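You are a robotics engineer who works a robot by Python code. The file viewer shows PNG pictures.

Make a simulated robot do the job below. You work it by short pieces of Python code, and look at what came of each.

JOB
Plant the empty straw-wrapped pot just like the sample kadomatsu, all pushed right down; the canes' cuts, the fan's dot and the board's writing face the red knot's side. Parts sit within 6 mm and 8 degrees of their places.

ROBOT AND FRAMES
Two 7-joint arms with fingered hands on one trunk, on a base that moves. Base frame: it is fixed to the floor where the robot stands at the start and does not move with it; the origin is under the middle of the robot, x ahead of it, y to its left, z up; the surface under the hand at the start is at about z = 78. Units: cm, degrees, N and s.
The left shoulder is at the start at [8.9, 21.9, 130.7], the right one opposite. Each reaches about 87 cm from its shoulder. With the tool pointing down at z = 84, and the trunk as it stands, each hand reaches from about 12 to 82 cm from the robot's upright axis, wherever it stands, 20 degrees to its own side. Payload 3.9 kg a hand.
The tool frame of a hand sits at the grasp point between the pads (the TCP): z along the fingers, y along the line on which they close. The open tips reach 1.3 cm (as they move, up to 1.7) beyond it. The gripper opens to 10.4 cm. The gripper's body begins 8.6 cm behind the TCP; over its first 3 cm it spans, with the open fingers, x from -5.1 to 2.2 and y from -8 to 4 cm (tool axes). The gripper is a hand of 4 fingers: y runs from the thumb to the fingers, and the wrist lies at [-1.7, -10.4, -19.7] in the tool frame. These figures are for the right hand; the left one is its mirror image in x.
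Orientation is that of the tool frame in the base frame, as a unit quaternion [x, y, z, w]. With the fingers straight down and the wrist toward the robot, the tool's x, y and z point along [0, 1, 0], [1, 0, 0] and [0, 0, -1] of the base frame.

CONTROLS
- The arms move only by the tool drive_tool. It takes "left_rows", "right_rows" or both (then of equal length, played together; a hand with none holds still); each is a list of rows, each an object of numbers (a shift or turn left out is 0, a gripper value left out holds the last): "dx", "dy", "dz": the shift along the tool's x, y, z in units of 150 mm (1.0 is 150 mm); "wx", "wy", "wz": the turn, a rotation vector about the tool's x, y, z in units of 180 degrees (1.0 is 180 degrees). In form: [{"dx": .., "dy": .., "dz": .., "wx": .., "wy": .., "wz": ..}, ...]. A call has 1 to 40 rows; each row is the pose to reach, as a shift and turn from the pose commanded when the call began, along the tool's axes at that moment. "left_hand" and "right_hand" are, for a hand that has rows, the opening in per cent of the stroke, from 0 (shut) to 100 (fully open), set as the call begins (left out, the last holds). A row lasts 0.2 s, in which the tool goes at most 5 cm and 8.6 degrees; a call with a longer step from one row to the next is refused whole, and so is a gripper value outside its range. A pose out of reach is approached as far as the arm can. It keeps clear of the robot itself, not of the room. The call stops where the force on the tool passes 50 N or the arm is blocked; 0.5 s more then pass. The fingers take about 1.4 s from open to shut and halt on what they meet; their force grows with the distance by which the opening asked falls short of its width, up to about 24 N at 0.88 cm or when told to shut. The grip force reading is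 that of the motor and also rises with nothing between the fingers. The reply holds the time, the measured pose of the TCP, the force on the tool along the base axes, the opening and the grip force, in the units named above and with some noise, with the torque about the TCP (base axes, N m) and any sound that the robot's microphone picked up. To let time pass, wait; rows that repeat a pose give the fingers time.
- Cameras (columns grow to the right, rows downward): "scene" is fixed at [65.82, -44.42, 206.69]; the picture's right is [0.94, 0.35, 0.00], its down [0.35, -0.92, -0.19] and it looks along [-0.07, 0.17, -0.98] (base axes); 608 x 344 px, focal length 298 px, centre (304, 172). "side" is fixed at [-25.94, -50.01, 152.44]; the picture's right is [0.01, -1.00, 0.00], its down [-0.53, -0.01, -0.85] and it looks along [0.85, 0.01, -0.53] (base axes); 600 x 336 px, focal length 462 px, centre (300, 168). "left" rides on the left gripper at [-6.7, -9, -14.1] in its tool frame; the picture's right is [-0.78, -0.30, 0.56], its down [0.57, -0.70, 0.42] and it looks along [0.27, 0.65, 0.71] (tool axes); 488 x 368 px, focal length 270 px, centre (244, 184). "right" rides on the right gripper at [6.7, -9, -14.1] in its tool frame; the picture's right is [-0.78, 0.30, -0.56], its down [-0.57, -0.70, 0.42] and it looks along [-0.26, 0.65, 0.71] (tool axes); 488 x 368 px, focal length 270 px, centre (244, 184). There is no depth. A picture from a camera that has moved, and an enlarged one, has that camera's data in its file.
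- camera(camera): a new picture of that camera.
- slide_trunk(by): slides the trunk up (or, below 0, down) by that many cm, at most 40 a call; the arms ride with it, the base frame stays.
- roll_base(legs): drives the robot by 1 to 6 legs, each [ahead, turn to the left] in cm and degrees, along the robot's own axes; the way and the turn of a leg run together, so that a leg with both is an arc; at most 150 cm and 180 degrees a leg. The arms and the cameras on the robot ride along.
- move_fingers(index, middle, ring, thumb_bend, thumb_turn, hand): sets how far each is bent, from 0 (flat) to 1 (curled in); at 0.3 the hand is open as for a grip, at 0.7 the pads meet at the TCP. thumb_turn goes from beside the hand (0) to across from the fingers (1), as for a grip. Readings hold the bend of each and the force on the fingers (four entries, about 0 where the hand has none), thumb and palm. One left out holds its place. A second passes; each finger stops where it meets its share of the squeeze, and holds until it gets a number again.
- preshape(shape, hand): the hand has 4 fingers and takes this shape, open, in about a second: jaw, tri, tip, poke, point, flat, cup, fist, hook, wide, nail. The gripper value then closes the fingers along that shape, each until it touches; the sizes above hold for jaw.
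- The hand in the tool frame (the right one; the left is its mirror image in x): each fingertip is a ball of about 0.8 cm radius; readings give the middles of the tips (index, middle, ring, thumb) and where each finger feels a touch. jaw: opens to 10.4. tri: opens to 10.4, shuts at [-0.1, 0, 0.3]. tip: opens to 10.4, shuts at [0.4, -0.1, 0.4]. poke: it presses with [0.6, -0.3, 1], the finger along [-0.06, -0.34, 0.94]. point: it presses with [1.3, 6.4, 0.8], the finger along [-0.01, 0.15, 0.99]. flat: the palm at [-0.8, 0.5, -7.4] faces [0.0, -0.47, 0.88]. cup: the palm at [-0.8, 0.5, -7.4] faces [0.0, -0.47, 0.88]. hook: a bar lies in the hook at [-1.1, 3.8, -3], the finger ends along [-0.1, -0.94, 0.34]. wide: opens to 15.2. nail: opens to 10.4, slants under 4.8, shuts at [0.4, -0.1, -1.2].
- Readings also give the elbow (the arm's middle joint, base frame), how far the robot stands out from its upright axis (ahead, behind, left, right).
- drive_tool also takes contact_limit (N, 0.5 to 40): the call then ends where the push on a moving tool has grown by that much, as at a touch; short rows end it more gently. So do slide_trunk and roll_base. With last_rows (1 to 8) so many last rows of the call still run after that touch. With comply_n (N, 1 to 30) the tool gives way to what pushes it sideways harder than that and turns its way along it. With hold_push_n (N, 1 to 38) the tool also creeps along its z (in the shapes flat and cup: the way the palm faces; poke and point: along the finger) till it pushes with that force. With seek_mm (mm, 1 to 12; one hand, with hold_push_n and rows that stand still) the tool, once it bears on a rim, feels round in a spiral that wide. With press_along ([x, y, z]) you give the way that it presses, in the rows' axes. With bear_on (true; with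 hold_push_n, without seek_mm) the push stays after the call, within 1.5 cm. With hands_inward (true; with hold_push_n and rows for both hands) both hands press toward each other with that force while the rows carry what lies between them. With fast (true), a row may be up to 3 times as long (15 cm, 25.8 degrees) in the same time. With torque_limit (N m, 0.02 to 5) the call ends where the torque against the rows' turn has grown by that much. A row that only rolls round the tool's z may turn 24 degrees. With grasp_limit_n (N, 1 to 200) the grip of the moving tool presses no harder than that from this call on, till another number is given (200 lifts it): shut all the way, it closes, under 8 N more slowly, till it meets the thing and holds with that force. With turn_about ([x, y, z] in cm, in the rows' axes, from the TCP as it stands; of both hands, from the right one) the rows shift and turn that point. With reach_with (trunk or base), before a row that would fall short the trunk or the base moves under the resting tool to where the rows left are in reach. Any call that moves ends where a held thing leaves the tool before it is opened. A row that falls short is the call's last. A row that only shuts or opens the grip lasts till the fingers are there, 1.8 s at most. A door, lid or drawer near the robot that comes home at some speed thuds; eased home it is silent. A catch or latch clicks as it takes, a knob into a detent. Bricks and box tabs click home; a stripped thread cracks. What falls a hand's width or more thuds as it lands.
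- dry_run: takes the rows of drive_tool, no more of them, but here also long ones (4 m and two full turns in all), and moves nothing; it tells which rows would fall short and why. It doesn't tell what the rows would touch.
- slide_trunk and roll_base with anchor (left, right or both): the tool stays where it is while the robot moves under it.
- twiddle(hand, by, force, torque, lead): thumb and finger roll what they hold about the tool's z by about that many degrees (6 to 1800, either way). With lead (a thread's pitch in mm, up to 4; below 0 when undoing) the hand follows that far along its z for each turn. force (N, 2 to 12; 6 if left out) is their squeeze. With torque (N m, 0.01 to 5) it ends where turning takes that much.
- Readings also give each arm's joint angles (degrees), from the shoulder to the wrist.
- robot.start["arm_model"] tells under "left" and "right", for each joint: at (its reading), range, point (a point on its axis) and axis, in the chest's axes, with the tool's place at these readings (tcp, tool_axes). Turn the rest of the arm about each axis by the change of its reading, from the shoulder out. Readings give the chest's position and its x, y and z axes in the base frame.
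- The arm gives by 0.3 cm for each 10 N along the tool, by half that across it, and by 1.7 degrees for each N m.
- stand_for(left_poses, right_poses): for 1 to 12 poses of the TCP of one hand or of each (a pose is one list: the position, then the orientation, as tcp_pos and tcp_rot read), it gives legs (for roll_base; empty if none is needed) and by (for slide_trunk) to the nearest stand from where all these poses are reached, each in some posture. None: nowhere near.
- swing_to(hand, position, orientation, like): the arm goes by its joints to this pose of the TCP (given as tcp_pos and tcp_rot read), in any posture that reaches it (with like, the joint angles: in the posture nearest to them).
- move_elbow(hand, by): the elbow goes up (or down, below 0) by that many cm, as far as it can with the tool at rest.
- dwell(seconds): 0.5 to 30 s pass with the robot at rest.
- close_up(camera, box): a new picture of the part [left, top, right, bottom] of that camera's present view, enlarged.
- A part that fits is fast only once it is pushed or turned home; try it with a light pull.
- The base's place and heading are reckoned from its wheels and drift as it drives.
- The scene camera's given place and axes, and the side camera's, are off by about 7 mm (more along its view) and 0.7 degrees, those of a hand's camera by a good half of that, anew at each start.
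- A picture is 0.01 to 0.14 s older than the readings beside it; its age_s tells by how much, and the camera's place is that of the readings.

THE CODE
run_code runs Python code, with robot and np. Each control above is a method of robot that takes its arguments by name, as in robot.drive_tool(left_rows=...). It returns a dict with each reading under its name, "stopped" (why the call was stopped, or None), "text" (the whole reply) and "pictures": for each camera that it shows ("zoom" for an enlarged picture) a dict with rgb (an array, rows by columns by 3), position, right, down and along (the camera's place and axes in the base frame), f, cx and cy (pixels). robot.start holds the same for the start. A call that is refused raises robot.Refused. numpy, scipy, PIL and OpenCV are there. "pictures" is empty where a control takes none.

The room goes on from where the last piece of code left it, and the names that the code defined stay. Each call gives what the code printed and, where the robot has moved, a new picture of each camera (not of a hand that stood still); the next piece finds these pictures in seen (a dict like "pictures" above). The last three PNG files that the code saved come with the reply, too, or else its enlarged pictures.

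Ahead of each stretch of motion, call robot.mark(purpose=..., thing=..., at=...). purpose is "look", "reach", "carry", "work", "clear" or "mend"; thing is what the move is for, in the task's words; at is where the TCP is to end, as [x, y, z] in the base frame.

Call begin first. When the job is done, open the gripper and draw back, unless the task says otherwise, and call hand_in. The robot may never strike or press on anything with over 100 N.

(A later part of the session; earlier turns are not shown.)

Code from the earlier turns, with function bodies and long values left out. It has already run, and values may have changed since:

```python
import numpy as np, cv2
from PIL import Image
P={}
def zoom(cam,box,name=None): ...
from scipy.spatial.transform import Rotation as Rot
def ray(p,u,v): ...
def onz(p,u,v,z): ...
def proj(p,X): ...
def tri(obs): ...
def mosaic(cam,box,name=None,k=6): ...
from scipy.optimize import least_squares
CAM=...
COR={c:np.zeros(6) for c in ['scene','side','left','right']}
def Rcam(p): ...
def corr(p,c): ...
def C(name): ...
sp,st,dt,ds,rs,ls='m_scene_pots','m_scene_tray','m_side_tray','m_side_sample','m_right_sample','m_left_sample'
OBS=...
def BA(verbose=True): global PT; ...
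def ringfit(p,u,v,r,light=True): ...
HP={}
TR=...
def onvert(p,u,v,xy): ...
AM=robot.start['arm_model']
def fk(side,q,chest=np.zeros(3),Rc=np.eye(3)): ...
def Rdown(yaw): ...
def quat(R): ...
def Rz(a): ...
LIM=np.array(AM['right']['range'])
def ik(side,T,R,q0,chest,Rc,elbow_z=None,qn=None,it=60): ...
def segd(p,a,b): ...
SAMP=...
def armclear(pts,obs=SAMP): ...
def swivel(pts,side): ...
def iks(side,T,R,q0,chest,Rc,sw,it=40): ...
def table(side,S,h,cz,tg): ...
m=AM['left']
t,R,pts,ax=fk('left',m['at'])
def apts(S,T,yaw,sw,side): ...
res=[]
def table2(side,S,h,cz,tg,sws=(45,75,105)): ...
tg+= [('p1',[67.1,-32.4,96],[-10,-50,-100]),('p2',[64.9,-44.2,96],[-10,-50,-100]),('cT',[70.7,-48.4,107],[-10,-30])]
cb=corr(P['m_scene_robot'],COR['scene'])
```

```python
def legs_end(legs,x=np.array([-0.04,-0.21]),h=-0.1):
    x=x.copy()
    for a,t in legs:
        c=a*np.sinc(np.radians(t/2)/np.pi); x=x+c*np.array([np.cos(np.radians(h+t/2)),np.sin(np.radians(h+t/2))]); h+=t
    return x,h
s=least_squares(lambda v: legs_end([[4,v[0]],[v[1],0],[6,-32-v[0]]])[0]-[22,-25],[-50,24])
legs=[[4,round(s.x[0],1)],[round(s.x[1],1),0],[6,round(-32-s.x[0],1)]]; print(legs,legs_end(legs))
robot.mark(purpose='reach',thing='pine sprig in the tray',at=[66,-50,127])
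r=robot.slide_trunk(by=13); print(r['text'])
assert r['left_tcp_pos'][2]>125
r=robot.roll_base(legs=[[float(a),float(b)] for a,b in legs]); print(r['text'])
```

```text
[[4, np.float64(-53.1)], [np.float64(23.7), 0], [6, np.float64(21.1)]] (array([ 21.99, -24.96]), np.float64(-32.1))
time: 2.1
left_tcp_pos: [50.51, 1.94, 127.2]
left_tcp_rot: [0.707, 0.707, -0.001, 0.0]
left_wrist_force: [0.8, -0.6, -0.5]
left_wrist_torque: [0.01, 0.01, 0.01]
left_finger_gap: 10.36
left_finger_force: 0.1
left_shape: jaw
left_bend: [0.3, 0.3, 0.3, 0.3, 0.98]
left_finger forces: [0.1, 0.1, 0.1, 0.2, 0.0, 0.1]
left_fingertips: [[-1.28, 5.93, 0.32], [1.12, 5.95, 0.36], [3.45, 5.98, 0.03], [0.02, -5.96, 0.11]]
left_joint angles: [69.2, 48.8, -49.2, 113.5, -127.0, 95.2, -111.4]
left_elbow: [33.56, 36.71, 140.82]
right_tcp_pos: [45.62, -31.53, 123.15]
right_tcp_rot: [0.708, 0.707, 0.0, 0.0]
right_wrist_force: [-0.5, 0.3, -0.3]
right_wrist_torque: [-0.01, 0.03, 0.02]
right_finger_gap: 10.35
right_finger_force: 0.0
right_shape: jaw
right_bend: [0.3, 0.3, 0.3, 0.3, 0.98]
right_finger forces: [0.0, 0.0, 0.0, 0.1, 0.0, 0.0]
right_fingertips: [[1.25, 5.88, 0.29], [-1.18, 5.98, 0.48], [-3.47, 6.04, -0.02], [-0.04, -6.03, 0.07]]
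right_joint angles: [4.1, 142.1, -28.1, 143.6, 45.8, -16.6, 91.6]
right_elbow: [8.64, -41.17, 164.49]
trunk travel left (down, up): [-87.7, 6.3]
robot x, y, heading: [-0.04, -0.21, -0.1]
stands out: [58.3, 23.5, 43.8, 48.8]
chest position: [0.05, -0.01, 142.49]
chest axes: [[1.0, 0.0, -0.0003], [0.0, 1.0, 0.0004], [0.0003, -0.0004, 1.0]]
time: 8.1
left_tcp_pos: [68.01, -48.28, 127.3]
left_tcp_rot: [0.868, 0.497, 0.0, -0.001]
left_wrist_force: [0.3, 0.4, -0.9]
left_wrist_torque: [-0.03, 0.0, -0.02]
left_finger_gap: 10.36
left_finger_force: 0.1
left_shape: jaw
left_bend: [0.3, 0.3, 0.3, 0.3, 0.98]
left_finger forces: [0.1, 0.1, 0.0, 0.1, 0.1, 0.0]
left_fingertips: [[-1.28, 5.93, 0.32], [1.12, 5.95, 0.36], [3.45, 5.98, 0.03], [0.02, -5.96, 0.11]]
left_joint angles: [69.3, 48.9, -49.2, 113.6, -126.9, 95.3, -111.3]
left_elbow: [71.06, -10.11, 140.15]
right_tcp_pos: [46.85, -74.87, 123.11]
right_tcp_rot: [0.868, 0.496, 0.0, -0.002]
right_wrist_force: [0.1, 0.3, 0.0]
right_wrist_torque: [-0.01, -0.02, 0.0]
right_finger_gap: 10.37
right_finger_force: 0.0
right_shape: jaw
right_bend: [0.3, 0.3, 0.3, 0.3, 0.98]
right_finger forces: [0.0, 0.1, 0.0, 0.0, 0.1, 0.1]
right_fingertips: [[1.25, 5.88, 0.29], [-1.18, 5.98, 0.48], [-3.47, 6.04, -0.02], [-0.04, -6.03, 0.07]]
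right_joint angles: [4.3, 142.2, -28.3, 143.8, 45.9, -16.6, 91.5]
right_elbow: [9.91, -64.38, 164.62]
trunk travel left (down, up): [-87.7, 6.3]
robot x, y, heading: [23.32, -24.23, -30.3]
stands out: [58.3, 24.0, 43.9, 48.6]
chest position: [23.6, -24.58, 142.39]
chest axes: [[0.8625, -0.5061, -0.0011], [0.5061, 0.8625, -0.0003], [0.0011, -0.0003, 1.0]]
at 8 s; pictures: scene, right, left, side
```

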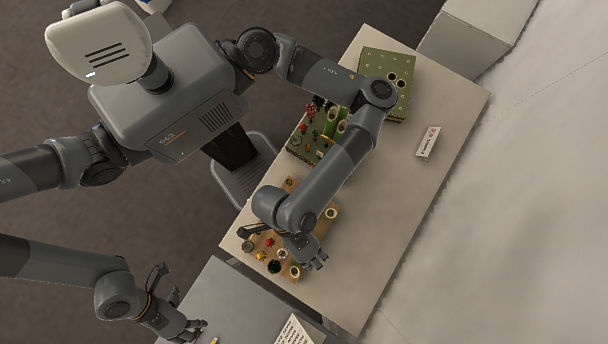

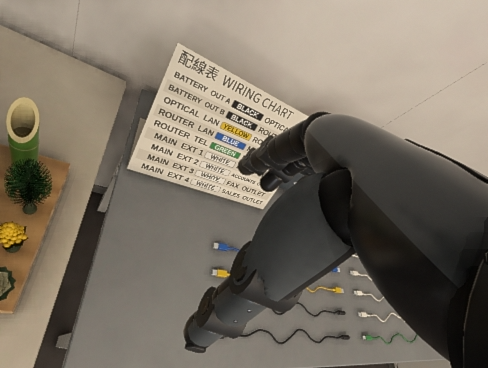

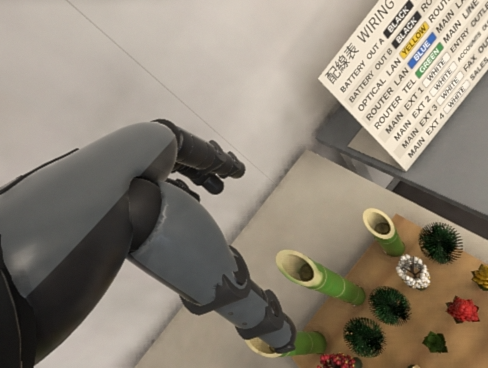

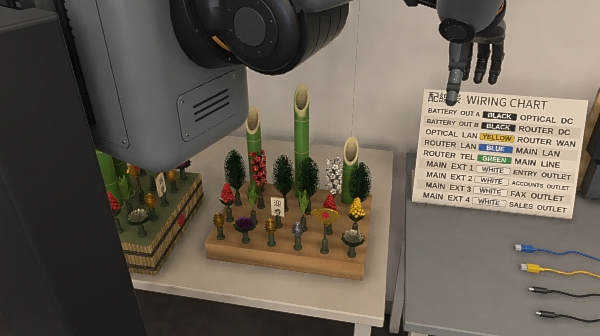

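```python
LAST=r
def pose(r,side='left'):
    return np.array(r[side+'_tcp_pos'],float),Rot.from_quat(r[side+'_tcp_rot']).as_matrix()
def chest(r):
    A=np.array(r['chest axes']).T; U,_,V=np.linalg.svd(A); return np.array(r['chest position']),U@V
q=mosaic('left',[240,190,488,368],'m_l1',k=4)
q=mosaic('right',[0,80,110,330],'m_r1',k=4)
# noise of readings
for i in range(4):
    c=robot.camera(camera='left'); p=c['pictures']['left']; print(p['position'],np.round(p['along'],4).tolist(),list(c.keys()) if i==0 else '')
from scipy.spatial.transform import Slerp
def rows_to(T0,R0,path):
    rows=[]
    for T,R in path:
        d=R0.T@(T-T0)/15.; w=Rot.from_matrix(R0.T@R).as_rotvec()/np.pi
        rows.append(dict(zip(['dx','dy','dz','wx','wy','wz'],map(float,list(d)+list(w)))))
    return rows
def line(T0,R0,T1,R1,step=4.0,ang=7.5,ease=True):
    a=np.degrees(np.linalg.norm(Rot.from_matrix(R0.T@R1).as_rotvec())); d=np.linalg.norm(T1-T0)
    n=max(1,int(np.ceil(max(d/step,a/ang)*(1.25 if ease else 1))))
    s=np.arange(1,n+1)/n
    if ease and n>3: s=s-0.2*np.sin(2*np.pi*s)/(2*np.pi)
    w=Rot.from_matrix(R0.T@R1).as_rotvec()
    return [(T0+(T1-T0)*x,R0@Rot.from_rotvec(w*x).as_matrix()) for x in s]
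T0,R0=pose(LAST,'right')
ch,Rc=chest(LAST)
for T1,yaw,pit in [([42,-92,120],15,25),([44,-92,116],20,30),([44,-93,118],10,30)]:
    R1=Rdown(yaw)@Rot.from_euler('x',-pit,degrees=True).as_matrix(); T1=np.array(T1,float)
    cam=dict(position=T1+R1@[6.7,-9,-14.1],right=R1@[-.78,.3,-.56],down=R1@[-.57,-.7,.42],along=R1@[-.26,.65,.71],f=270,cx=244,cy=184)
    print(R1[:,2],cam['position'],proj(cam,[[62,-45,100],[54,-30,85],[49,-59,85],[69,-60,100],[70,-48,125]]).round().tolist())
    print(robot.dry_run(right_rows=rows_to(T0,R0,line(T0,R0,T1,R1)))['text'])
    print(ik('right',T1,R1,LAST['right_joint angles'],ch,Rc)[0])
```

```text
[ 56.88 -49.69 141.48] [0.6926, -0.0982, -0.7146] ['stopped', 'text', 'taken', 'pictures']
[ 56.88 -49.69 141.48] [0.6926, -0.0982, -0.7146] 
[ 56.88 -49.69 141.48] [0.6926, -0.0982, -0.7146] 
[ 56.88 -49.69 141.48] [0.6926, -0.0982, -0.7146] 
[ 0.41  0.11 -0.91] [ 26.63 -89.18 128.98] [[-29.0, 55.0], [-195.0, 64.0], [-91.0, 206.0], [79.0, 116.0], [92.0, -65.0]]
every row is in reach
right fingertips at the last pose, as now bent (base frame): [[46.8, -89.3, 122.3], [47.6, -91.5, 122.3], [48.0, -93.9, 122.7], [36.7, -93.3, 117.5]]
[ 37.37 107.54 -81.05  86.62  17.13  54.53  59.27]
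[ 0.47  0.17 -0.87] [ 27.76 -90.78 123.71] [[-12.0, 58.0], [-177.0, 65.0], [-100.0, 204.0], [90.0, 122.0], [116.0, -50.0]]
every row is in reach
right fingertips at the last pose, as now bent (base frame): [[48.4, -89.0, 118.8], [49.3, -91.1, 118.8], [50.0, -93.4, 119.1], [39.1, -93.7, 113.0]]
[ 48.55  97.35 -96.88  77.3   23.08  61.86  50.88]
[ 0.49  0.09 -0.87] [ 28.22 -88.98 125.71] [[-111.0, 37.0], [-360.0, 46.0], [-195.0, 223.0], [32.0, 111.0], [39.0, -98.0]]
every row is in reach
right fingertips at the last pose, as now bent (base frame): [[48.8, -90.8, 120.8], [49.4, -93.0, 120.8], [49.6, -95.4, 121.1], [38.8, -93.8, 115.0]]
[  63.78  103.91 -112.28   87.61   31.47   51.73   48.68]
at 8 s; pictures: scene, side, m_l1.png, m_r1.png
```

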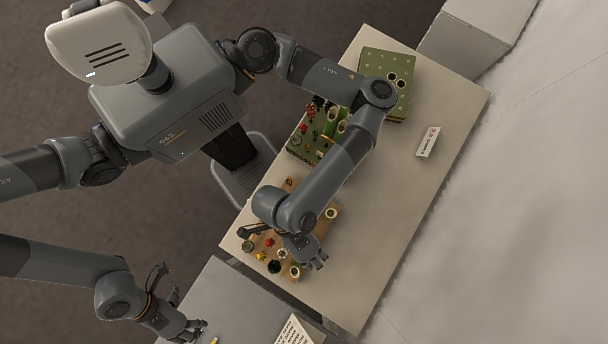

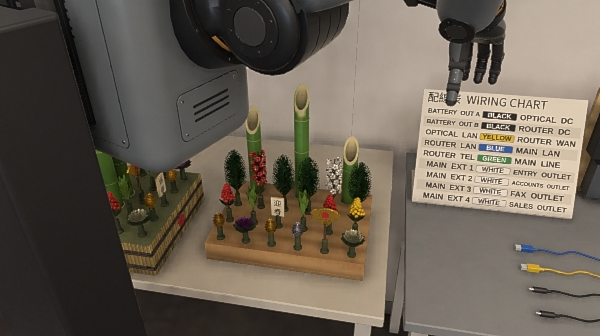

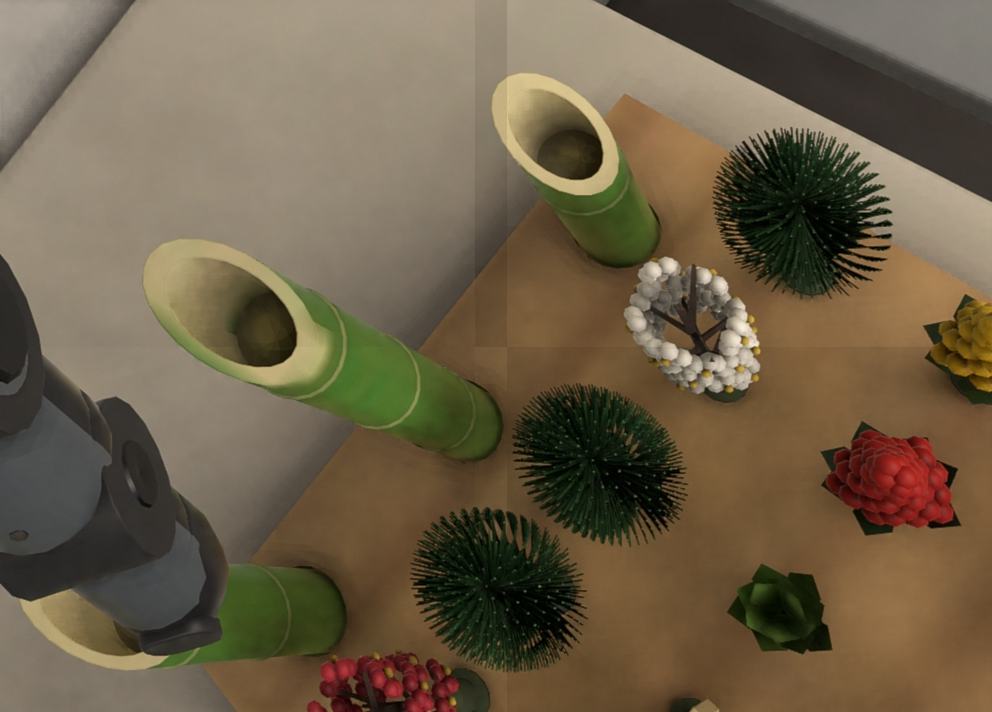

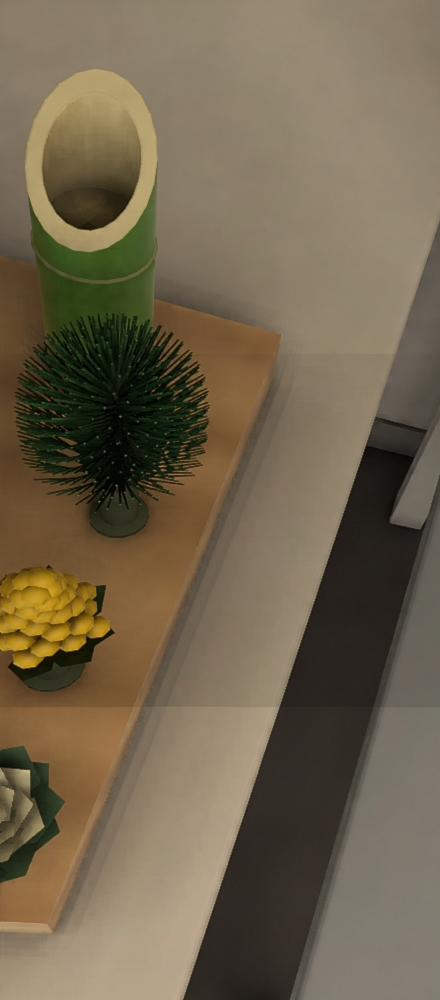

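```python
CAM.update({'m_l1':'left','m_r1':'right'})
for T1,yaw,pit,rl in [([44,-90,118],50,25,0),([42,-90,116],50,35,0),([42,-90,116],40,30,-15),([42,-90,116],40,30,15),([40,-90,116],55,30,0)]:
    R1=Rdown(yaw)@Rot.from_euler('x',-pit,degrees=True).as_matrix()@Rot.from_euler('y',rl,degrees=True).as_matrix(); T1=np.array(T1,float)
    cam=dict(position=T1+R1@[6.7,-9,-14.1],right=R1@[-.78,.3,-.56],down=R1@[-.57,-.7,.42],along=R1@[-.26,.65,.71],f=270,cx=244,cy=184)
    print(yaw,pit,rl,cam['position'],proj(cam,[[62,-45,100],[54,-30,95],[49,-59,95],[69,-60,105],[70,-48,120]]).round().tolist())
    print(robot.dry_run(right_rows=rows_to(T0,R0,line(T0,R0,T1,R1)))['text'].split('\n')[0])
    q_,e,pts=ik('right',T1,R1,LAST['right_joint angles'],ch,Rc);print(q_,pts[3],pts[5])
```

```text
50 25 0 [ 29.79 -96.51 126.98] [[149.0, 122.0], [90.0, 90.0], [90.0, 169.0], [211.0, 157.0], [232.0, 72.0]]
every row is in reach
[ 31.01  73.73 -41.88  44.28 -32.18  97.34  66.73] [ 15.53 -75.89 136.16] [  33.86 -104.7   131.41]
50 35 0 [ 26.93 -97.54 122.39] [[138.0, 149.0], [77.0, 119.0], [83.0, 192.0], [203.0, 179.0], [220.0, 100.0]]
every row is in reach
[ 37.66  73.79 -70.15  37.2   -6.34 102.85  54.68] [ 16.79 -76.07 136.27] [  30.54 -106.28  126.12]
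40 30 -15 [ 24.97 -91.08 121.79] [[78.0, 62.0], [-16.0, -3.0], [8.0, 114.0], [158.0, 117.0], [189.0, 24.0]]
every row is in reach
[  66.26   98.85 -119.99   79.83   24.75   69.58   30.55] [ 10.7  -75.11 148.03] [ 25.41 -99.41 127.6 ]
40 30 15 [ 28.33 -97.78 124.8 ] [[148.0, 152.0], [85.0, 136.0], [104.0, 207.0], [215.0, 170.0], [215.0, 86.0]]
every row is in reach
[ 37.13  64.93 -48.75  25.01 -29.97 109.47  71.5 ] [ 19.84 -75.49 133.72] [  32.28 -106.92  126.85]
55 30 0 [ 26.   -98.32 123.71] [[173.0, 146.0], [120.0, 117.0], [123.0, 186.0], [232.0, 178.0], [252.0, 101.0]]
every row is in reach
[ 34.66  73.33 -58.12  35.83 -21.04 106.46  55.06] [ 16.41 -75.96 135.97] [  30.55 -106.43  127.81]
at 8 s; pictures: scene, side
```

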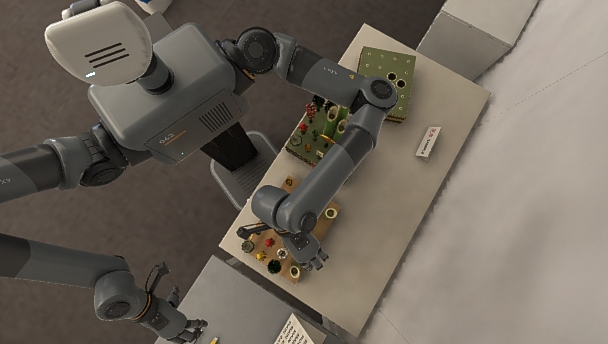

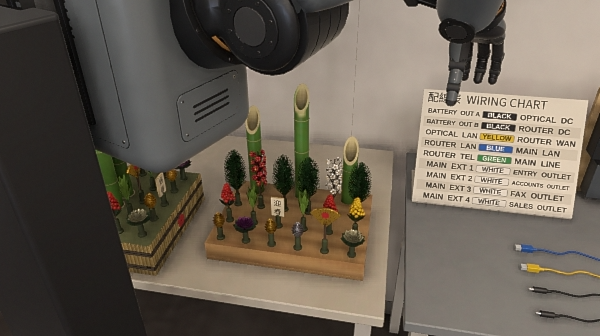

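```python
T1=np.array([44,-88,118.]);R1=Rdown(50)@Rot.from_euler('x',-25,degrees=True).as_matrix()
robot.mark(purpose='clear',thing='room over the tray for the left hand',at=T1.tolist())
r=robot.drive_tool(right_rows=rows_to(T0,R0,line(T0,R0,T1,R1)))
robot.mark(purpose='reach',thing='pine sprig in the tray',at=[64,-50,108])
r=robot.preshape(shape='tri',hand='left'); LAST=r; print(r['text'])
q=mosaic('right',[150,0,300,130],'m_r2hand',k=6)
q=mosaic('right',[60,60,260,240],'m_r2',k=6)
```

```text
time: 12.3
left_tcp_pos: [67.88, -48.37, 127.35]
left_tcp_rot: [0.868, 0.497, 0.0, 0.0]
left_wrist_force: [-0.6, 0.3, 1.4]
left_wrist_torque: [-0.03, -0.03, 0.03]
left_finger_gap: 10.37
left_finger_force: 0.0
left_shape: tri
left_bend: [0.3, 0.3, 0.93, 0.3, 0.98]
left_finger forces: [0.1, 0.0, 0.1, 0.0, 0.0, 0.0]
left_fingertips: [[-1.28, 5.93, 0.32], [1.12, 5.95, 0.36], [2.99, -0.69, -5.08], [0.02, -5.96, 0.11]]
left_joint angles: [69.4, 48.9, -49.1, 113.6, -126.8, 95.3, -111.3]
left_elbow: [70.81, -9.97, 140.61]
right_tcp_pos: [43.89, -87.98, 117.99]
right_tcp_rot: [0.332, 0.918, 0.201, 0.077]
right_wrist_force: [-0.8, -0.2, 0.6]
right_wrist_torque: [0.0, -0.02, 0.01]
right_finger_gap: 10.37
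right_finger_force: 0.1
right_shape: jaw
right_bend: [0.3, 0.3, 0.3, 0.3, 0.98]
right_finger forces: [0.0, 0.0, 0.1, 0.0, 0.0, 0.0]
right_fingertips: [[1.25, 5.88, 0.29], [-1.18, 5.98, 0.48], [-3.47, 6.04, -0.02], [-0.04, -6.03, 0.07]]
right_joint angles: [25.4, 77.3, -39.1, 53.9, -30.1, 92.4, 68.1]
right_elbow: [13.08, -75.44, 136.69]
trunk travel left (down, up): [-87.7, 6.3]
robot x, y, heading: [23.32, -24.22, -30.3]
stands out: [58.2, 24.0, 43.8, 69.7]
chest position: [23.41, -24.63, 142.27]
chest axes: [[0.8628, -0.5056, -0.0001], [0.5056, 0.8628, 0.0002], [0.0, -0.0002, 1.0]]
at 12 s; pictures: scene, right, side, m_r2hand.png, m_r2.png
```

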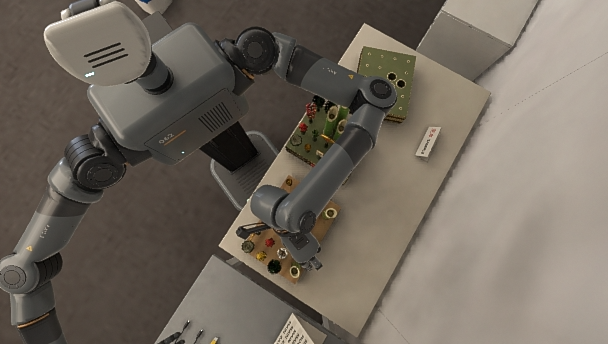

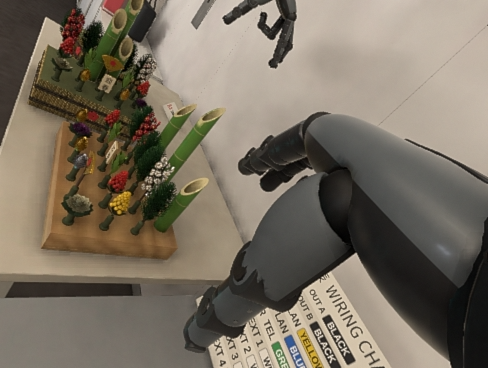

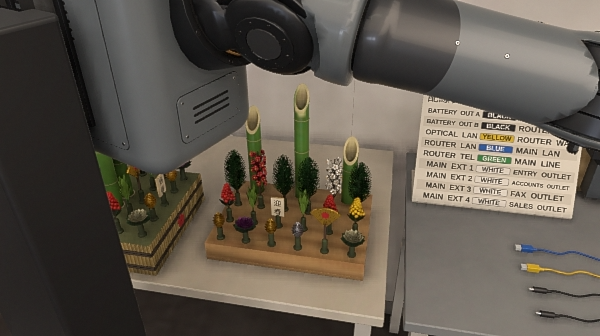

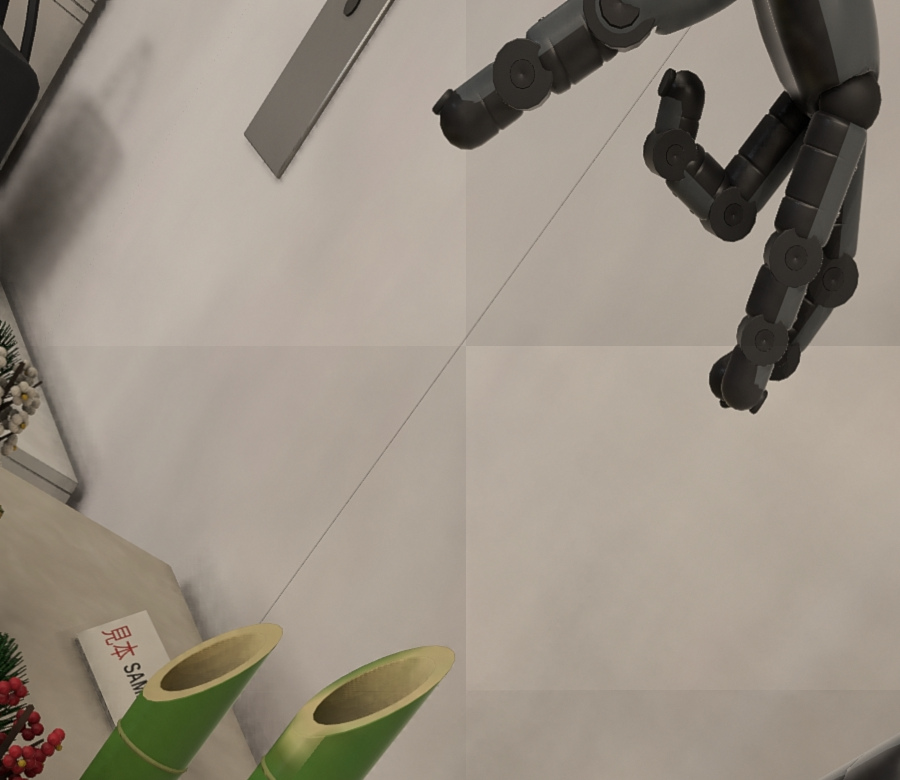

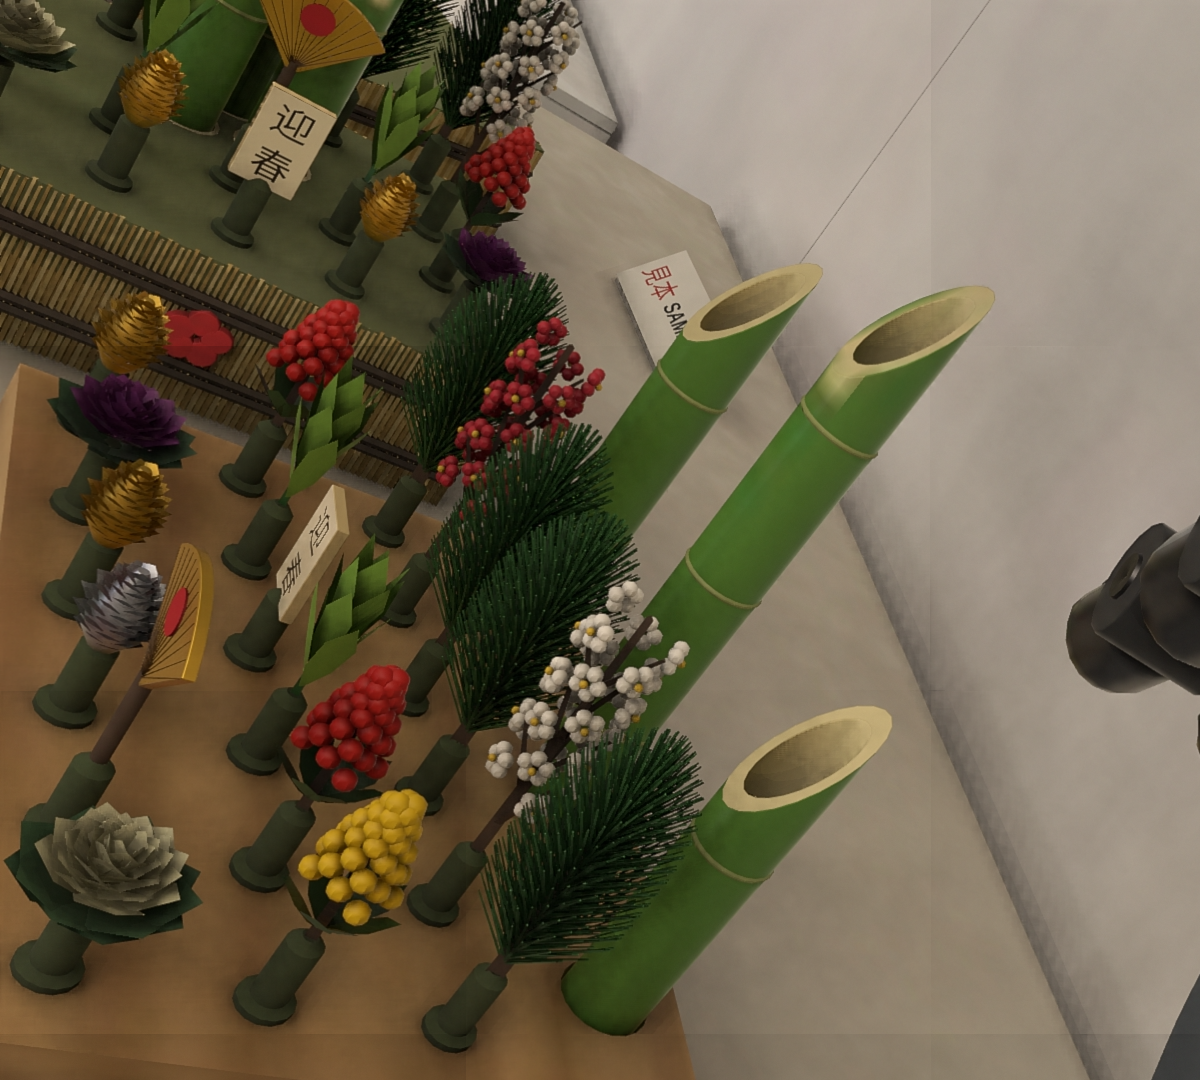

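```python
import time
CAM.update({'m_r2':'right','m_r2hand':'right'})
a=cv2.resize(P['m_side_tray']['rgb'][940:1070,690:810],None,fx=6,fy=6,interpolation=cv2.INTER_CUBIC)
b=cv2.resize(P['m_r2']['rgb'][905:1035,215:335],None,fx=6,fy=6,interpolation=cv2.INTER_CUBIC)
Image.fromarray(np.clip(np.hstack([a,b])*1.5,0,255).astype(np.uint8)).save('crop.png')
T,R=pose(LAST); c=C('m_r2hand')
def ontool(c,u,v,T,R,x):
    o,d=ray(c,u,v); o=R.T@(o-T); d=R.T@d; return o+d*(x-o[0])/d[0]
for n,u,v,x in [('idx tip',742,388,-1.28),('idx dip',764,340,-1.4),('idx pip',795,259,-1.5),('idx mcp',850,100,-1.7),('mid pip',832,280,1.1),('mid dip',777,355,1.1),('mid tip',731,380,1.1),('ring pip',731,214,3.2),('ring dip',671,154,3.1),('ring tip',683,92,3),('th tip',467,121,0),('th ip',521,73,0),('th mp',620,10,0)]:
    print(n,ontool(c,u,v,T,R,x))
```

```text
idx tip [-1.28  5.66  0.45]
idx dip [-1.4   5.2  -1.08]
idx pip [-1.5   4.32 -3.45]
idx mcp [-1.7   2.56 -7.65]
mid pip [ 1.1   6.36 -3.97]
mid dip [ 1.1   6.5  -1.09]
mid tip [1.1  5.79 0.51]
ring pip [ 3.2   2.72 -3.35]
ring dip [ 3.1  -0.08 -3.35]
ring tip [ 3.   -0.96 -4.91]
th tip [ 0.   -6.09  0.26]
th ip [ 0.   -5.58 -1.8 ]
th mp [ 0.   -4.26 -4.99]
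at 12 s; pictures: crop.png
```

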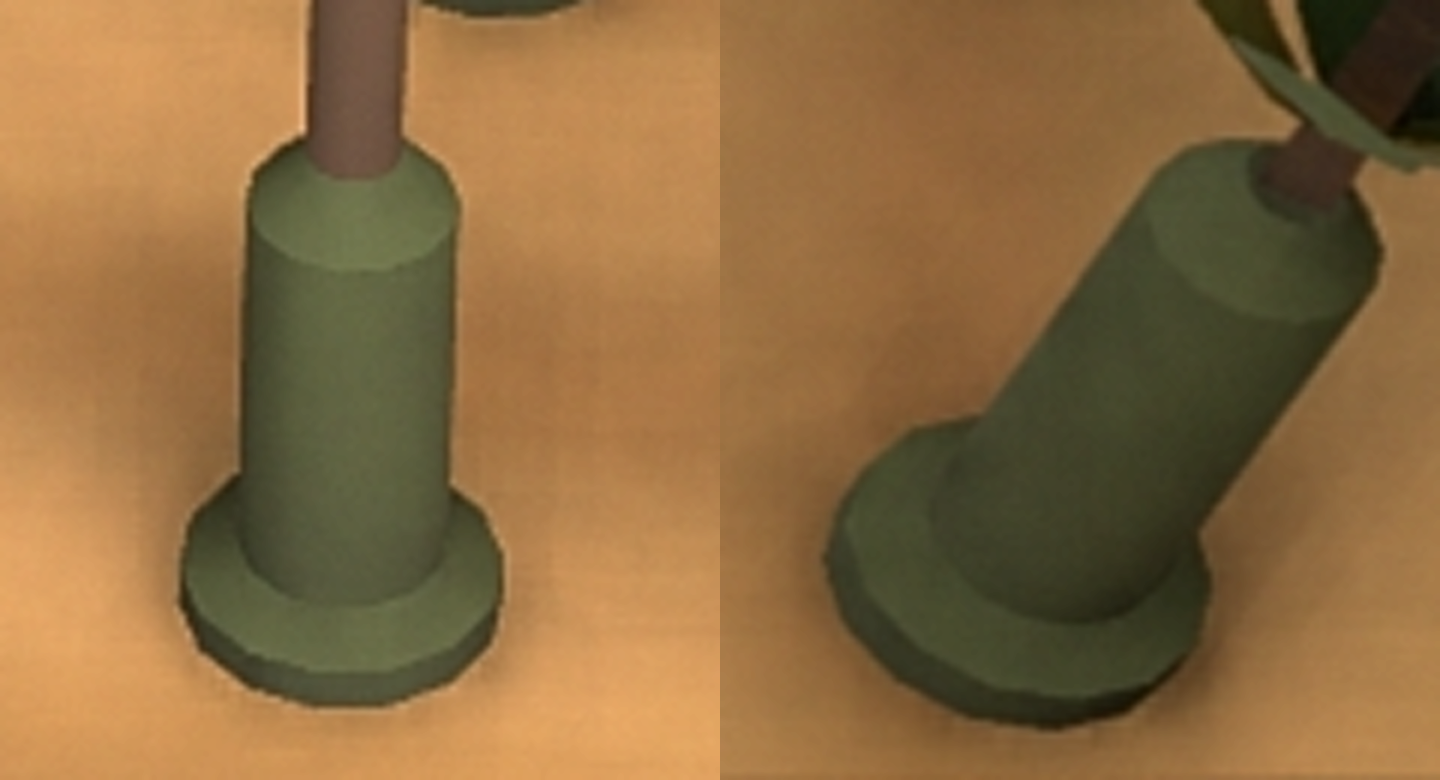

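```python
from scipy.spatial import ConvexHull
from scipy.ndimage import map_coordinates, gaussian_filter
PROF=[(0.985,0),(0.985,0.28),(0.635,0.5),(0.635,3.15)]
def frame(a):
    a=np.asarray(a,float);a=a/np.linalg.norm(a); x=np.cross([0,1,0],a); x/=np.linalg.norm(x); return np.array([x,np.cross(a,x),a]).T
def silh(c,X,a,prof,sp=2.0,drop_ends=(False,True)):
    F=frame(a); th=np.linspace(0,2*np.pi,48,endpoint=False); hull=[]
    for (r0,z0),(r1,z1) in zip(prof[:-1],prof[1:]):
        L=np.vstack([np.c_[r*np.cos(th),r*np.sin(th),np.full(48,z)] for r,z in((r0,z0),(r1,z1))])
        uv=proj(c,X+L@F.T); h=ConvexHull(uv); hull.append((L,uv,h))
    Ls=[];Ns=[]
    for i,(L,uv,h) in enumerate(hull):
        v=h.vertices
        for j0,j1 in zip(v,np.roll(v,-1)):
            if drop_ends[1] and i==len(hull)-1 and j0>=48 and j1>=48: continue
            if drop_ends[0] and i==0 and j0<48 and j1<48: continue
            e=uv[j1]-uv[j0]; l=np.linalg.norm(e)
            if l<1e-6: continue
            n=np.array([e[1],-e[0]])/l; k=max(1,int(l/sp))
            for s in (np.arange(k)+.5)/k:
                p=uv[j0]+s*e+0.6*n
                if any((hh.equations[:,:2]@p+hh.equations[:,2]).max()<0 for ii,(_,_,hh) in enumerate(hull) if ii!=i): continue
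                Ls.append(L[j0]+s*(L[j1]-L[j0])); Ns.append(n)
    return np.array(Ls),np.array(Ns)
def lab(c):
    if 'lab' not in c:
        g=np.sqrt(c['rgb'].astype(np.float32)); c['lab']=gaussian_filter(g,(1,1,0))
    return c['lab']
def edges(c,uv,N,w):
    s=np.arange(-w-1,w+1.01,.5); im=lab(c)
    Q=uv[:,None,:]+s[None,:,None]*N[:,None,:]-0.5
    V=np.stack([map_coordinates(im[:,:,k],[Q[...,1],Q[...,0]],order=1,mode='nearest') for k in range(3)],-1)
    G=np.linalg.norm(V[:,4:]-V[:,:-4],axis=-1); ss=s[2:-2]
    Gw=G*np.exp(-.5*(ss/w)**2)
    j=Gw.argmax(1); jj=np.clip(j,1,len(ss)-2); i=np.arange(len(j))
    a,b,d=G[i,jj-1],G[i,jj],G[i,jj+1]; off=np.clip(0.5*(a-d)/np.minimum(a-2*b+d,-1e-6),-1,1)
    return ss[jj]+off*.5,G[i,j]
def fitrev(cs,X,a,prof=PROF,free='xyz',ws=(8,5,3,2),drop=(False,True),prior=None,masks=None):
    X=np.array(X,float);a=np.array(a,float)/np.linalg.norm(a)
    for w in ws:
        D=[]
        for ic,c in enumerate(cs):
            L,N=silh(c,X,a,prof,drop_ends=drop); W=X+L@frame(a).T; uv=proj(c,W)
            ok=(uv[:,0]>3)&(uv[:,1]>3)&(uv[:,0]<c['rgb'].shape[1]-3)&(uv[:,1]<c['rgb'].shape[0]-3)
            if masks and masks[ic] is not None: ok&=masks[ic](L,uv)
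            L,N,uv=L[ok],N[ok],uv[ok]
            if len(L)<5: continue
            o,g=edges(c,uv,N,w); D.append((c,L,N,uv+o[:,None]*N,np.clip(g/0.8,0,1)))
        def un(v):
            aa=a+frame(a)@[v[3]*.1,v[4]*.1,0]; return X+v[:3],aa/np.linalg.norm(aa)
        def res(v):
            Xn,an=un(v); r=[((proj(c,Xn+L@frame(an).T)-e)*N).sum(1)*g for c,L,N,e,g in D]
            pr=np.array([0.3 if k in free else 1e3 for k in 'xyztt'])*v
            if prior is not None: pr=np.append(pr,prior(Xn,an))
            return np.concatenate(r+[pr])
        s=least_squares(res,np.zeros(5),loss='cauchy',f_scale=max(.7,w/4)); X,a=un(s.x)
    q=[float(np.mean((np.abs(((proj(c,X+L@frame(a).T)-e)*N).sum(1))<1.0)&(g>.4))) for c,L,N,e,g in D]
    return X,a,q
def draw(c,X,a,prof=PROF,im=None,col=(255,0,255)):
    im=c['rgb'].copy() if im is None else im
    L,N=silh(c,X,a,prof,sp=4)
    for u,v in proj(c,X+L@frame(a).T):
        if 0<=u<im.shape[1] and 0<=v<im.shape[0]: im[int(v),int(u)]=col
    return im
G={'m_r2':{'t_wc':(47,961),'t_yb':(265,997),'t_p4':(448,1026),'t_wp':(434,902),'t_b2':(258,867),'t_l2':(253,750),'t_board':(250,649),'t_l1':(245,557),'t_b1':(243,476),'t_p1':(383,527),'t_sv':(65,702),'s_g1':(109,173),'s_board':(233,231),'s_g2':(347,281)},
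 'm_r1':{'t_p4':(119,515)},
 'm_side_tray':{'t_'+k:TR[k][0] for k in ['g1','pc','g2','sv','fan','wc','b1','board','p1','rp']},
 'm_right_sample':{},'m_left_sample':{},'m_side_sample':{}}
G['m_side_tray'].update({'t_l2':(620,903),'t_b2':(773,922)})
for k,o in OBS.items():
    for n,u,v in o:
        if k[1]=='_' and not k.endswith('top'): G.setdefault(n,{})[k]=(u,v)
NEW={}
for n,g in G.items():
    c=C(n); im=c['rgb'].copy(); out=[]
    for k,(u,v) in g.items():
        z=82.97 if k[0]=='t' else 86.71
        X0=onz(c,u,v,z)-[0,0,.17]
        X,a,qq=fitrev([c],X0,[0,0,1],free='xy',ws=(4,3,2))
        uv=proj(c,X); out.append('%s %.2f %s'%(k,qq[0],np.round(proj(c,X)-proj(c,X0),1)))
        NEW.setdefault(k,[]).append((n,uv[0],uv[1],qq[0])); draw(c,X,a,im=im)
    print(n,out)
    if n=='m_r2': Image.fromarray(im[400:1080,0:600]).resize((1200,1360)).save('crop.png')
```

```text
m_r2 ['t_wc 0.81 [1.5 5.3]', 't_yb 0.97 [0.4 2.8]', 't_p4 1.00 [1.8 2.4]', 't_wp 0.98 [-0.5  3. ]', 't_b2 0.96 [1.8 2. ]', 't_l2 0.85 [2. 4.]', 't_board 0.93 [0.5 3.3]', 't_l1 1.00 [1.6 4.7]', 't_b1 0.98 [0.1 4.4]', 't_p1 0.98 [1.  4.4]', 't_sv 0.99 [0.6 4. ]', 's_g1 0.97 [0.3 2.9]', 's_board 0.97 [-0.3  1.6]', 's_g2 0.97 [-2.   3.2]']
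m_r1 ['t_p4 0.88 [ 0.4 -0.1]']
m_side_tray ['t_g1 1.00 [0.2 0.7]', 't_pc 0.90 [0.1 0.7]', 't_g2 0.98 [-0.1  1.1]', 't_sv 0.98 [-0.2 -0.2]', 't_fan 1.00 [-0.1  0. ]', 't_wc 0.86 [ 0.1 -0.4]', 't_b1 1.00 [0.1 0.6]', 't_board 0.78 [ 0.9 -0. ]', 't_p1 0.93 [0.9 1.3]', 't_rp 0.98 [-0.3  1.5]', 't_l2 0.76 [0.3 0.7]', 't_b2 0.60 [-0.3  0.8]']
m_right_sample ['t_g1 0.90 [1.1 1.1]', 't_b1 1.00 [0.5 1.3]', 's_g1 0.90 [1.  2.1]', 's_g2 0.87 [0.5 2.1]', 's_board 0.86 [0.6 2. ]', 's_fan 0.83 [0.7 2.5]', 's_l1 0.78 [0.2 1.9]', 's_l2 0.89 [0.2 3.1]', 's_b2 0.99 [0.6 1.5]', 's_wc 0.45 [-0.1 -2.9]', 's_pc 0.67 [0.9 0.5]']
m_left_sample ['s_g1 0.83 [-0.9  0.6]', 's_g2 0.88 [0.8 0.4]', 's_board 0.73 [-0.4  1.2]', 's_l1 0.91 [-0.6  0.8]', 's_b1 0.64 [-3.  -2.7]', 's_rp 0.82 [-2.1  0.3]', 's_p1 0.81 [-0.5  0.5]']
m_side_sample ['s_g1 0.85 [2.1 3.2]', 's_g2 0.97 [0.  2.1]', 's_board 0.95 [0.3 1.7]', 's_fan 0.79 [0.3 0. ]', 's_l2 0.82 [0.9 1.8]', 's_b1 0.99 [-0.2  1. ]', 's_rp 0.96 [0.1 1. ]', 's_wp 0.79 [-0.3  2.1]', 's_p1 0.95 [-0.8  2.7]', 's_wc 0.93 [0.2 1.7]', 's_pc 0.96 [0.3 1.8]']
m_scene_tray ['t_fan 0.86 [1.1 0.3]', 't_board 0.65 [-0.1 -0.8]']
m_scene_pots ['s_g1 0.81 [1.  1.4]', 's_g2 0.87 [-1.   0.4]', 's_board 0.69 [0.3 0.7]', 's_fan 0.79 [0.3 1.1]', 's_l1 0.94 [0.7 1. ]', 's_l2 0.77 [0.1 1.1]', 's_b1 0.66 [0.7 1.7]', 's_b2 0.42 [ 1.4 -2.1]', 's_rp 0.92 [0.8 1.6]', 's_wp 0.88 [1.2 0.3]', 's_p1 0.75 [-0.1  0.5]']
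at 12 s; pictures: crop.png
```

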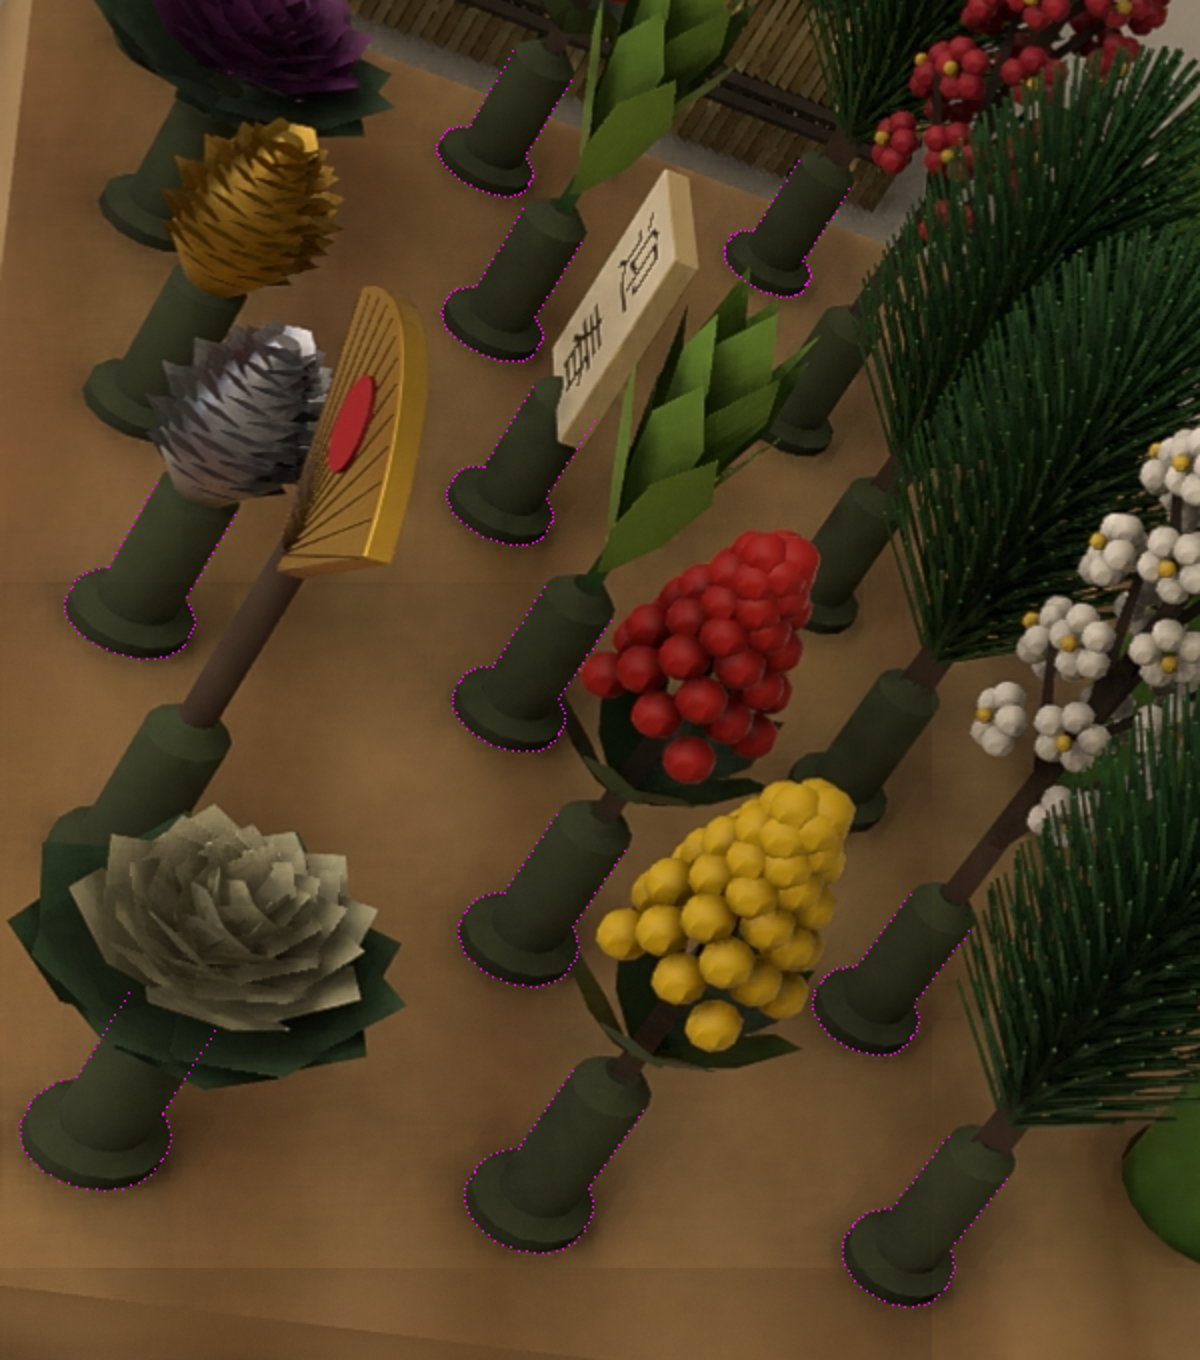

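```python
TG={'g1':(0,0),'pc':(0,1),'g2':(0,2),'sv':(0,3),'fan':(0,4),'wc':(0,5),'b1':(1,0),'l1':(1,1),'board':(1,2),'l2':(1,3),'b2':(1,4),'yb':(1,5),'p1':(2,0),'rp':(2,1),'p2':(2,2),'p3':(2,3),'wp':(2,4),'p4':(2,5)}
PG={'wc':(0,2),'g1':(0,1),'board':(0,0),'g2':(0,-1),'pc':(0,-2),'b1':(1,2),'l1':(1,1),'fan':(1,0),'l2':(1,-1),'b2':(1,-2),'rp':(2,2),'wp':(2,-2),'p1':(3,2),'p2':(3,1),'p3':(3,-1),'p4':(3,-2)}
O2=[]  # (picture, point, u, v, sigma)
for k,o in NEW.items():
    for n,u,v,qq in o:
        if qq>0.72: O2.append((n,k,u,v,0.7))
for k in ['tFL','tBR','tFR','sFL','sFR','sBL','t_g1top','t_g2top','t_svtop','s_g1top','s_g2top']:
    for n,u,v in OBS[k]: O2.append((n,k.replace('t_','f_t').replace('s_','f_s') if k.endswith('top') else k,u+.5,v+.5,2.0))
O2+=[('m_l1','tBR',626,94,2),('m_r1','tBR',280,336,2),('m_r1','tFR',51,921,3),('m_r2','tFL',19.5,365,2)]
for k,(u,v) in HP.items():
    if k in PG: O2.append((sp,'e_'+k,u,v,0.4))
ST={'m_right_sample':'pre_r','m_left_sample':'pre_l','m_l1':'l1','m_r1':'r1','m_r2':'r2','m_r2hand':'r2'}
PAR=dict(pre=np.zeros(3),tray=np.array([54.33,-30.04,82.8,-10.6,6.5,6.0]),samp=np.array([61.85,-15.8,79.5]),emp=np.array([67.92,25.07,9.2]),pot=np.array([86.55,5.6,5.6,11.4,17.4]))
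STN={}; FREE={}
def model(k,par,free):
    if k[:2]=='t_':
        t=par['tray'];i,j=TG[k[2:]]; return t[:3]+Rz(t[3])@[i*t[4],-j*t[5],0]
    if k[:2] in('s_','e_') and k[2:] in PG:
        e=par['samp' if k[0]=='s' else 'emp'];p=par['pot'];i,j=PG[k[2:]]
        return np.array([e[0],e[1],p[0]])+Rz(e[2])@[[0,p[2],p[3],p[4]][i],j*p[1],0]
    return free[k]
def campose(n,cor,par,stn):
    c=corr(P[n],cor[CAM[n]]+(stn.get(ST[n],0) if n in ST else 0))
    if n in ST and ST[n].startswith('pre'):
        R=Rz(par['pre'][2]); c['position']=R@(c['position']-[23,-24,0])+[23+par['pre'][0],-24+par['pre'][1],0]
        for k in('right','down','along'): c[k]=R@c[k]
    return c
def C(n): return campose(n,COR,PAR,STN)
def BA2(verbose=True):
    for n,k,u,v,s in O2:
        if not(k[:2]=='t_' or (k[:2] in('s_','e_') and k[2:] in PG)) and k not in FREE:
            FREE[k]=tri([(C(a),uu,vv) for a,kk,uu,vv,_ in O2 if kk==k])[0]
        if n in ST and ST[n] not in STN: STN[ST[n]]=np.zeros(6)
    ds_=[COR,PAR,STN,FREE]; keys=[(i,k,len(d[k])) for i,d in enumerate(ds_) for k in d]
    def un(x):
        out=[{},{},{},{}];j=0
        for i,k,l in keys: out[i][k]=x[j:j+l];j+=l
        return out
    names=sorted(set(o[0] for o in O2)); pts=sorted(set(o[1] for o in O2))
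    by={n:[o for o in O2 if o[0]==n] for n in names}
    def res(x):
        cor,par,stn,free=un(x); X={k:model(k,par,free) for k in pts}; r=[]
        for n in names:
            c=campose(n,cor,par,stn); oo=by[n]
            sg=np.array([np.hypot(o[4],0.02*c['f']/np.linalg.norm(X[o[1]]-c['position']) if o[1][0]!='e' else 0) for o in oo])
            r.append(((proj(c,[X[o[1]] for o in oo])-np.array([o[2:4] for o in oo]))/sg[:,None]).ravel())
        r=np.concatenate(r); r=r/(1+(r/2.5)**2)**.25
        pr=[cor[c]/(np.array([.5,.5,.9,.5,.5,.5])*(1 if c in('scene','side') else .55)) for c in cor]
        pr+=[v/np.array([.06,.06,.06,.08,.08,.08]) for v in stn.values()]+[par['pre']/[1,1,1]]
        return np.concatenate([r]+pr)
    s=least_squares(res,np.concatenate([ds_[i][k] for i,k,l in keys]))
    for d,o in zip(ds_,un(s.x)): d.update(o)
    cov=np.linalg.inv(s.jac.T@s.jac); sd=un(np.sqrt(np.diag(cov)))
    if verbose:
        print('cost',s.cost,len(s.fun)); print(COR); print(PAR); print('sd',sd[1]); print(STN)
        for n in names:
            e=np.array([proj(C(n),model(o[1],PAR,FREE))-o[2:4] for o in by[n]]); print(n,len(e),np.sqrt((e**2).mean()).round(2),end='; ')
        print()
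BA2()
```

```text
cost 40.695574651477365 281
{'scene': array([ 1.39, -0.64,  0.3 , -0.53, -0.3 , -1.51]), 'side': array([ 0.27, -0.3 ,  0.73, -0.19, -0.79, -0.2 ]), 'left': array([ 0.12,  0.03, -0.  ,  0.07,  0.15,  0.24]), 'right': array([ 0.25,  0.22,  0.13, -0.29,  0.12,  0.07])}
{'pre': array([ 0.74, -0.15,  1.16]), 'tray': array([ 54.84, -29.7 ,  82.71,  -9.69,   6.47,   5.96]), 'samp': array([ 62.17, -15.36,  80.46]), 'emp': array([67.51, 25.57, 10.15]), 'pot': array([86.36,  5.57,  5.57, 11.35, 17.32])}
sd {'pre': array([0.16, 0.25, 0.15]), 'tray': array([0.16, 0.26, 0.27, 0.17, 0.03, 0.03]), 'samp': array([0.19, 0.32, 0.17]), 'emp': array([0.3 , 0.5 , 0.17]), 'pot': array([0.26, 0.03, 0.03, 0.05, 0.08])}
{'r2': array([-0.01,  0.  ,  0.01, -0.06,  0.02, -0.01]), 'r1': array([ 0.03, -0.  ,  0.01,  0.  ,  0.06,  0.  ]), 'pre_r': array([-0.  ,  0.01, -0.02,  0.03, -0.07,  0.01]), 'pre_l': array([-0.01, -0.02,  0.01,  0.04, -0.02,  0.  ]), 'l1': array([ 0.01,  0.02, -0.01, -0.04,  0.03,  0.02])}
m_l1 1 1.03; m_left_sample 10 1.38; m_r1 3 0.83; m_r2 15 0.39; m_right_sample 15 1.59; m_scene_pots 29 0.71; m_scene_tray 7 1.22; m_side_sample 15 0.81; m_side_tray 17 0.31;
at 12 s; pictures: none, as the robot has not moved
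```

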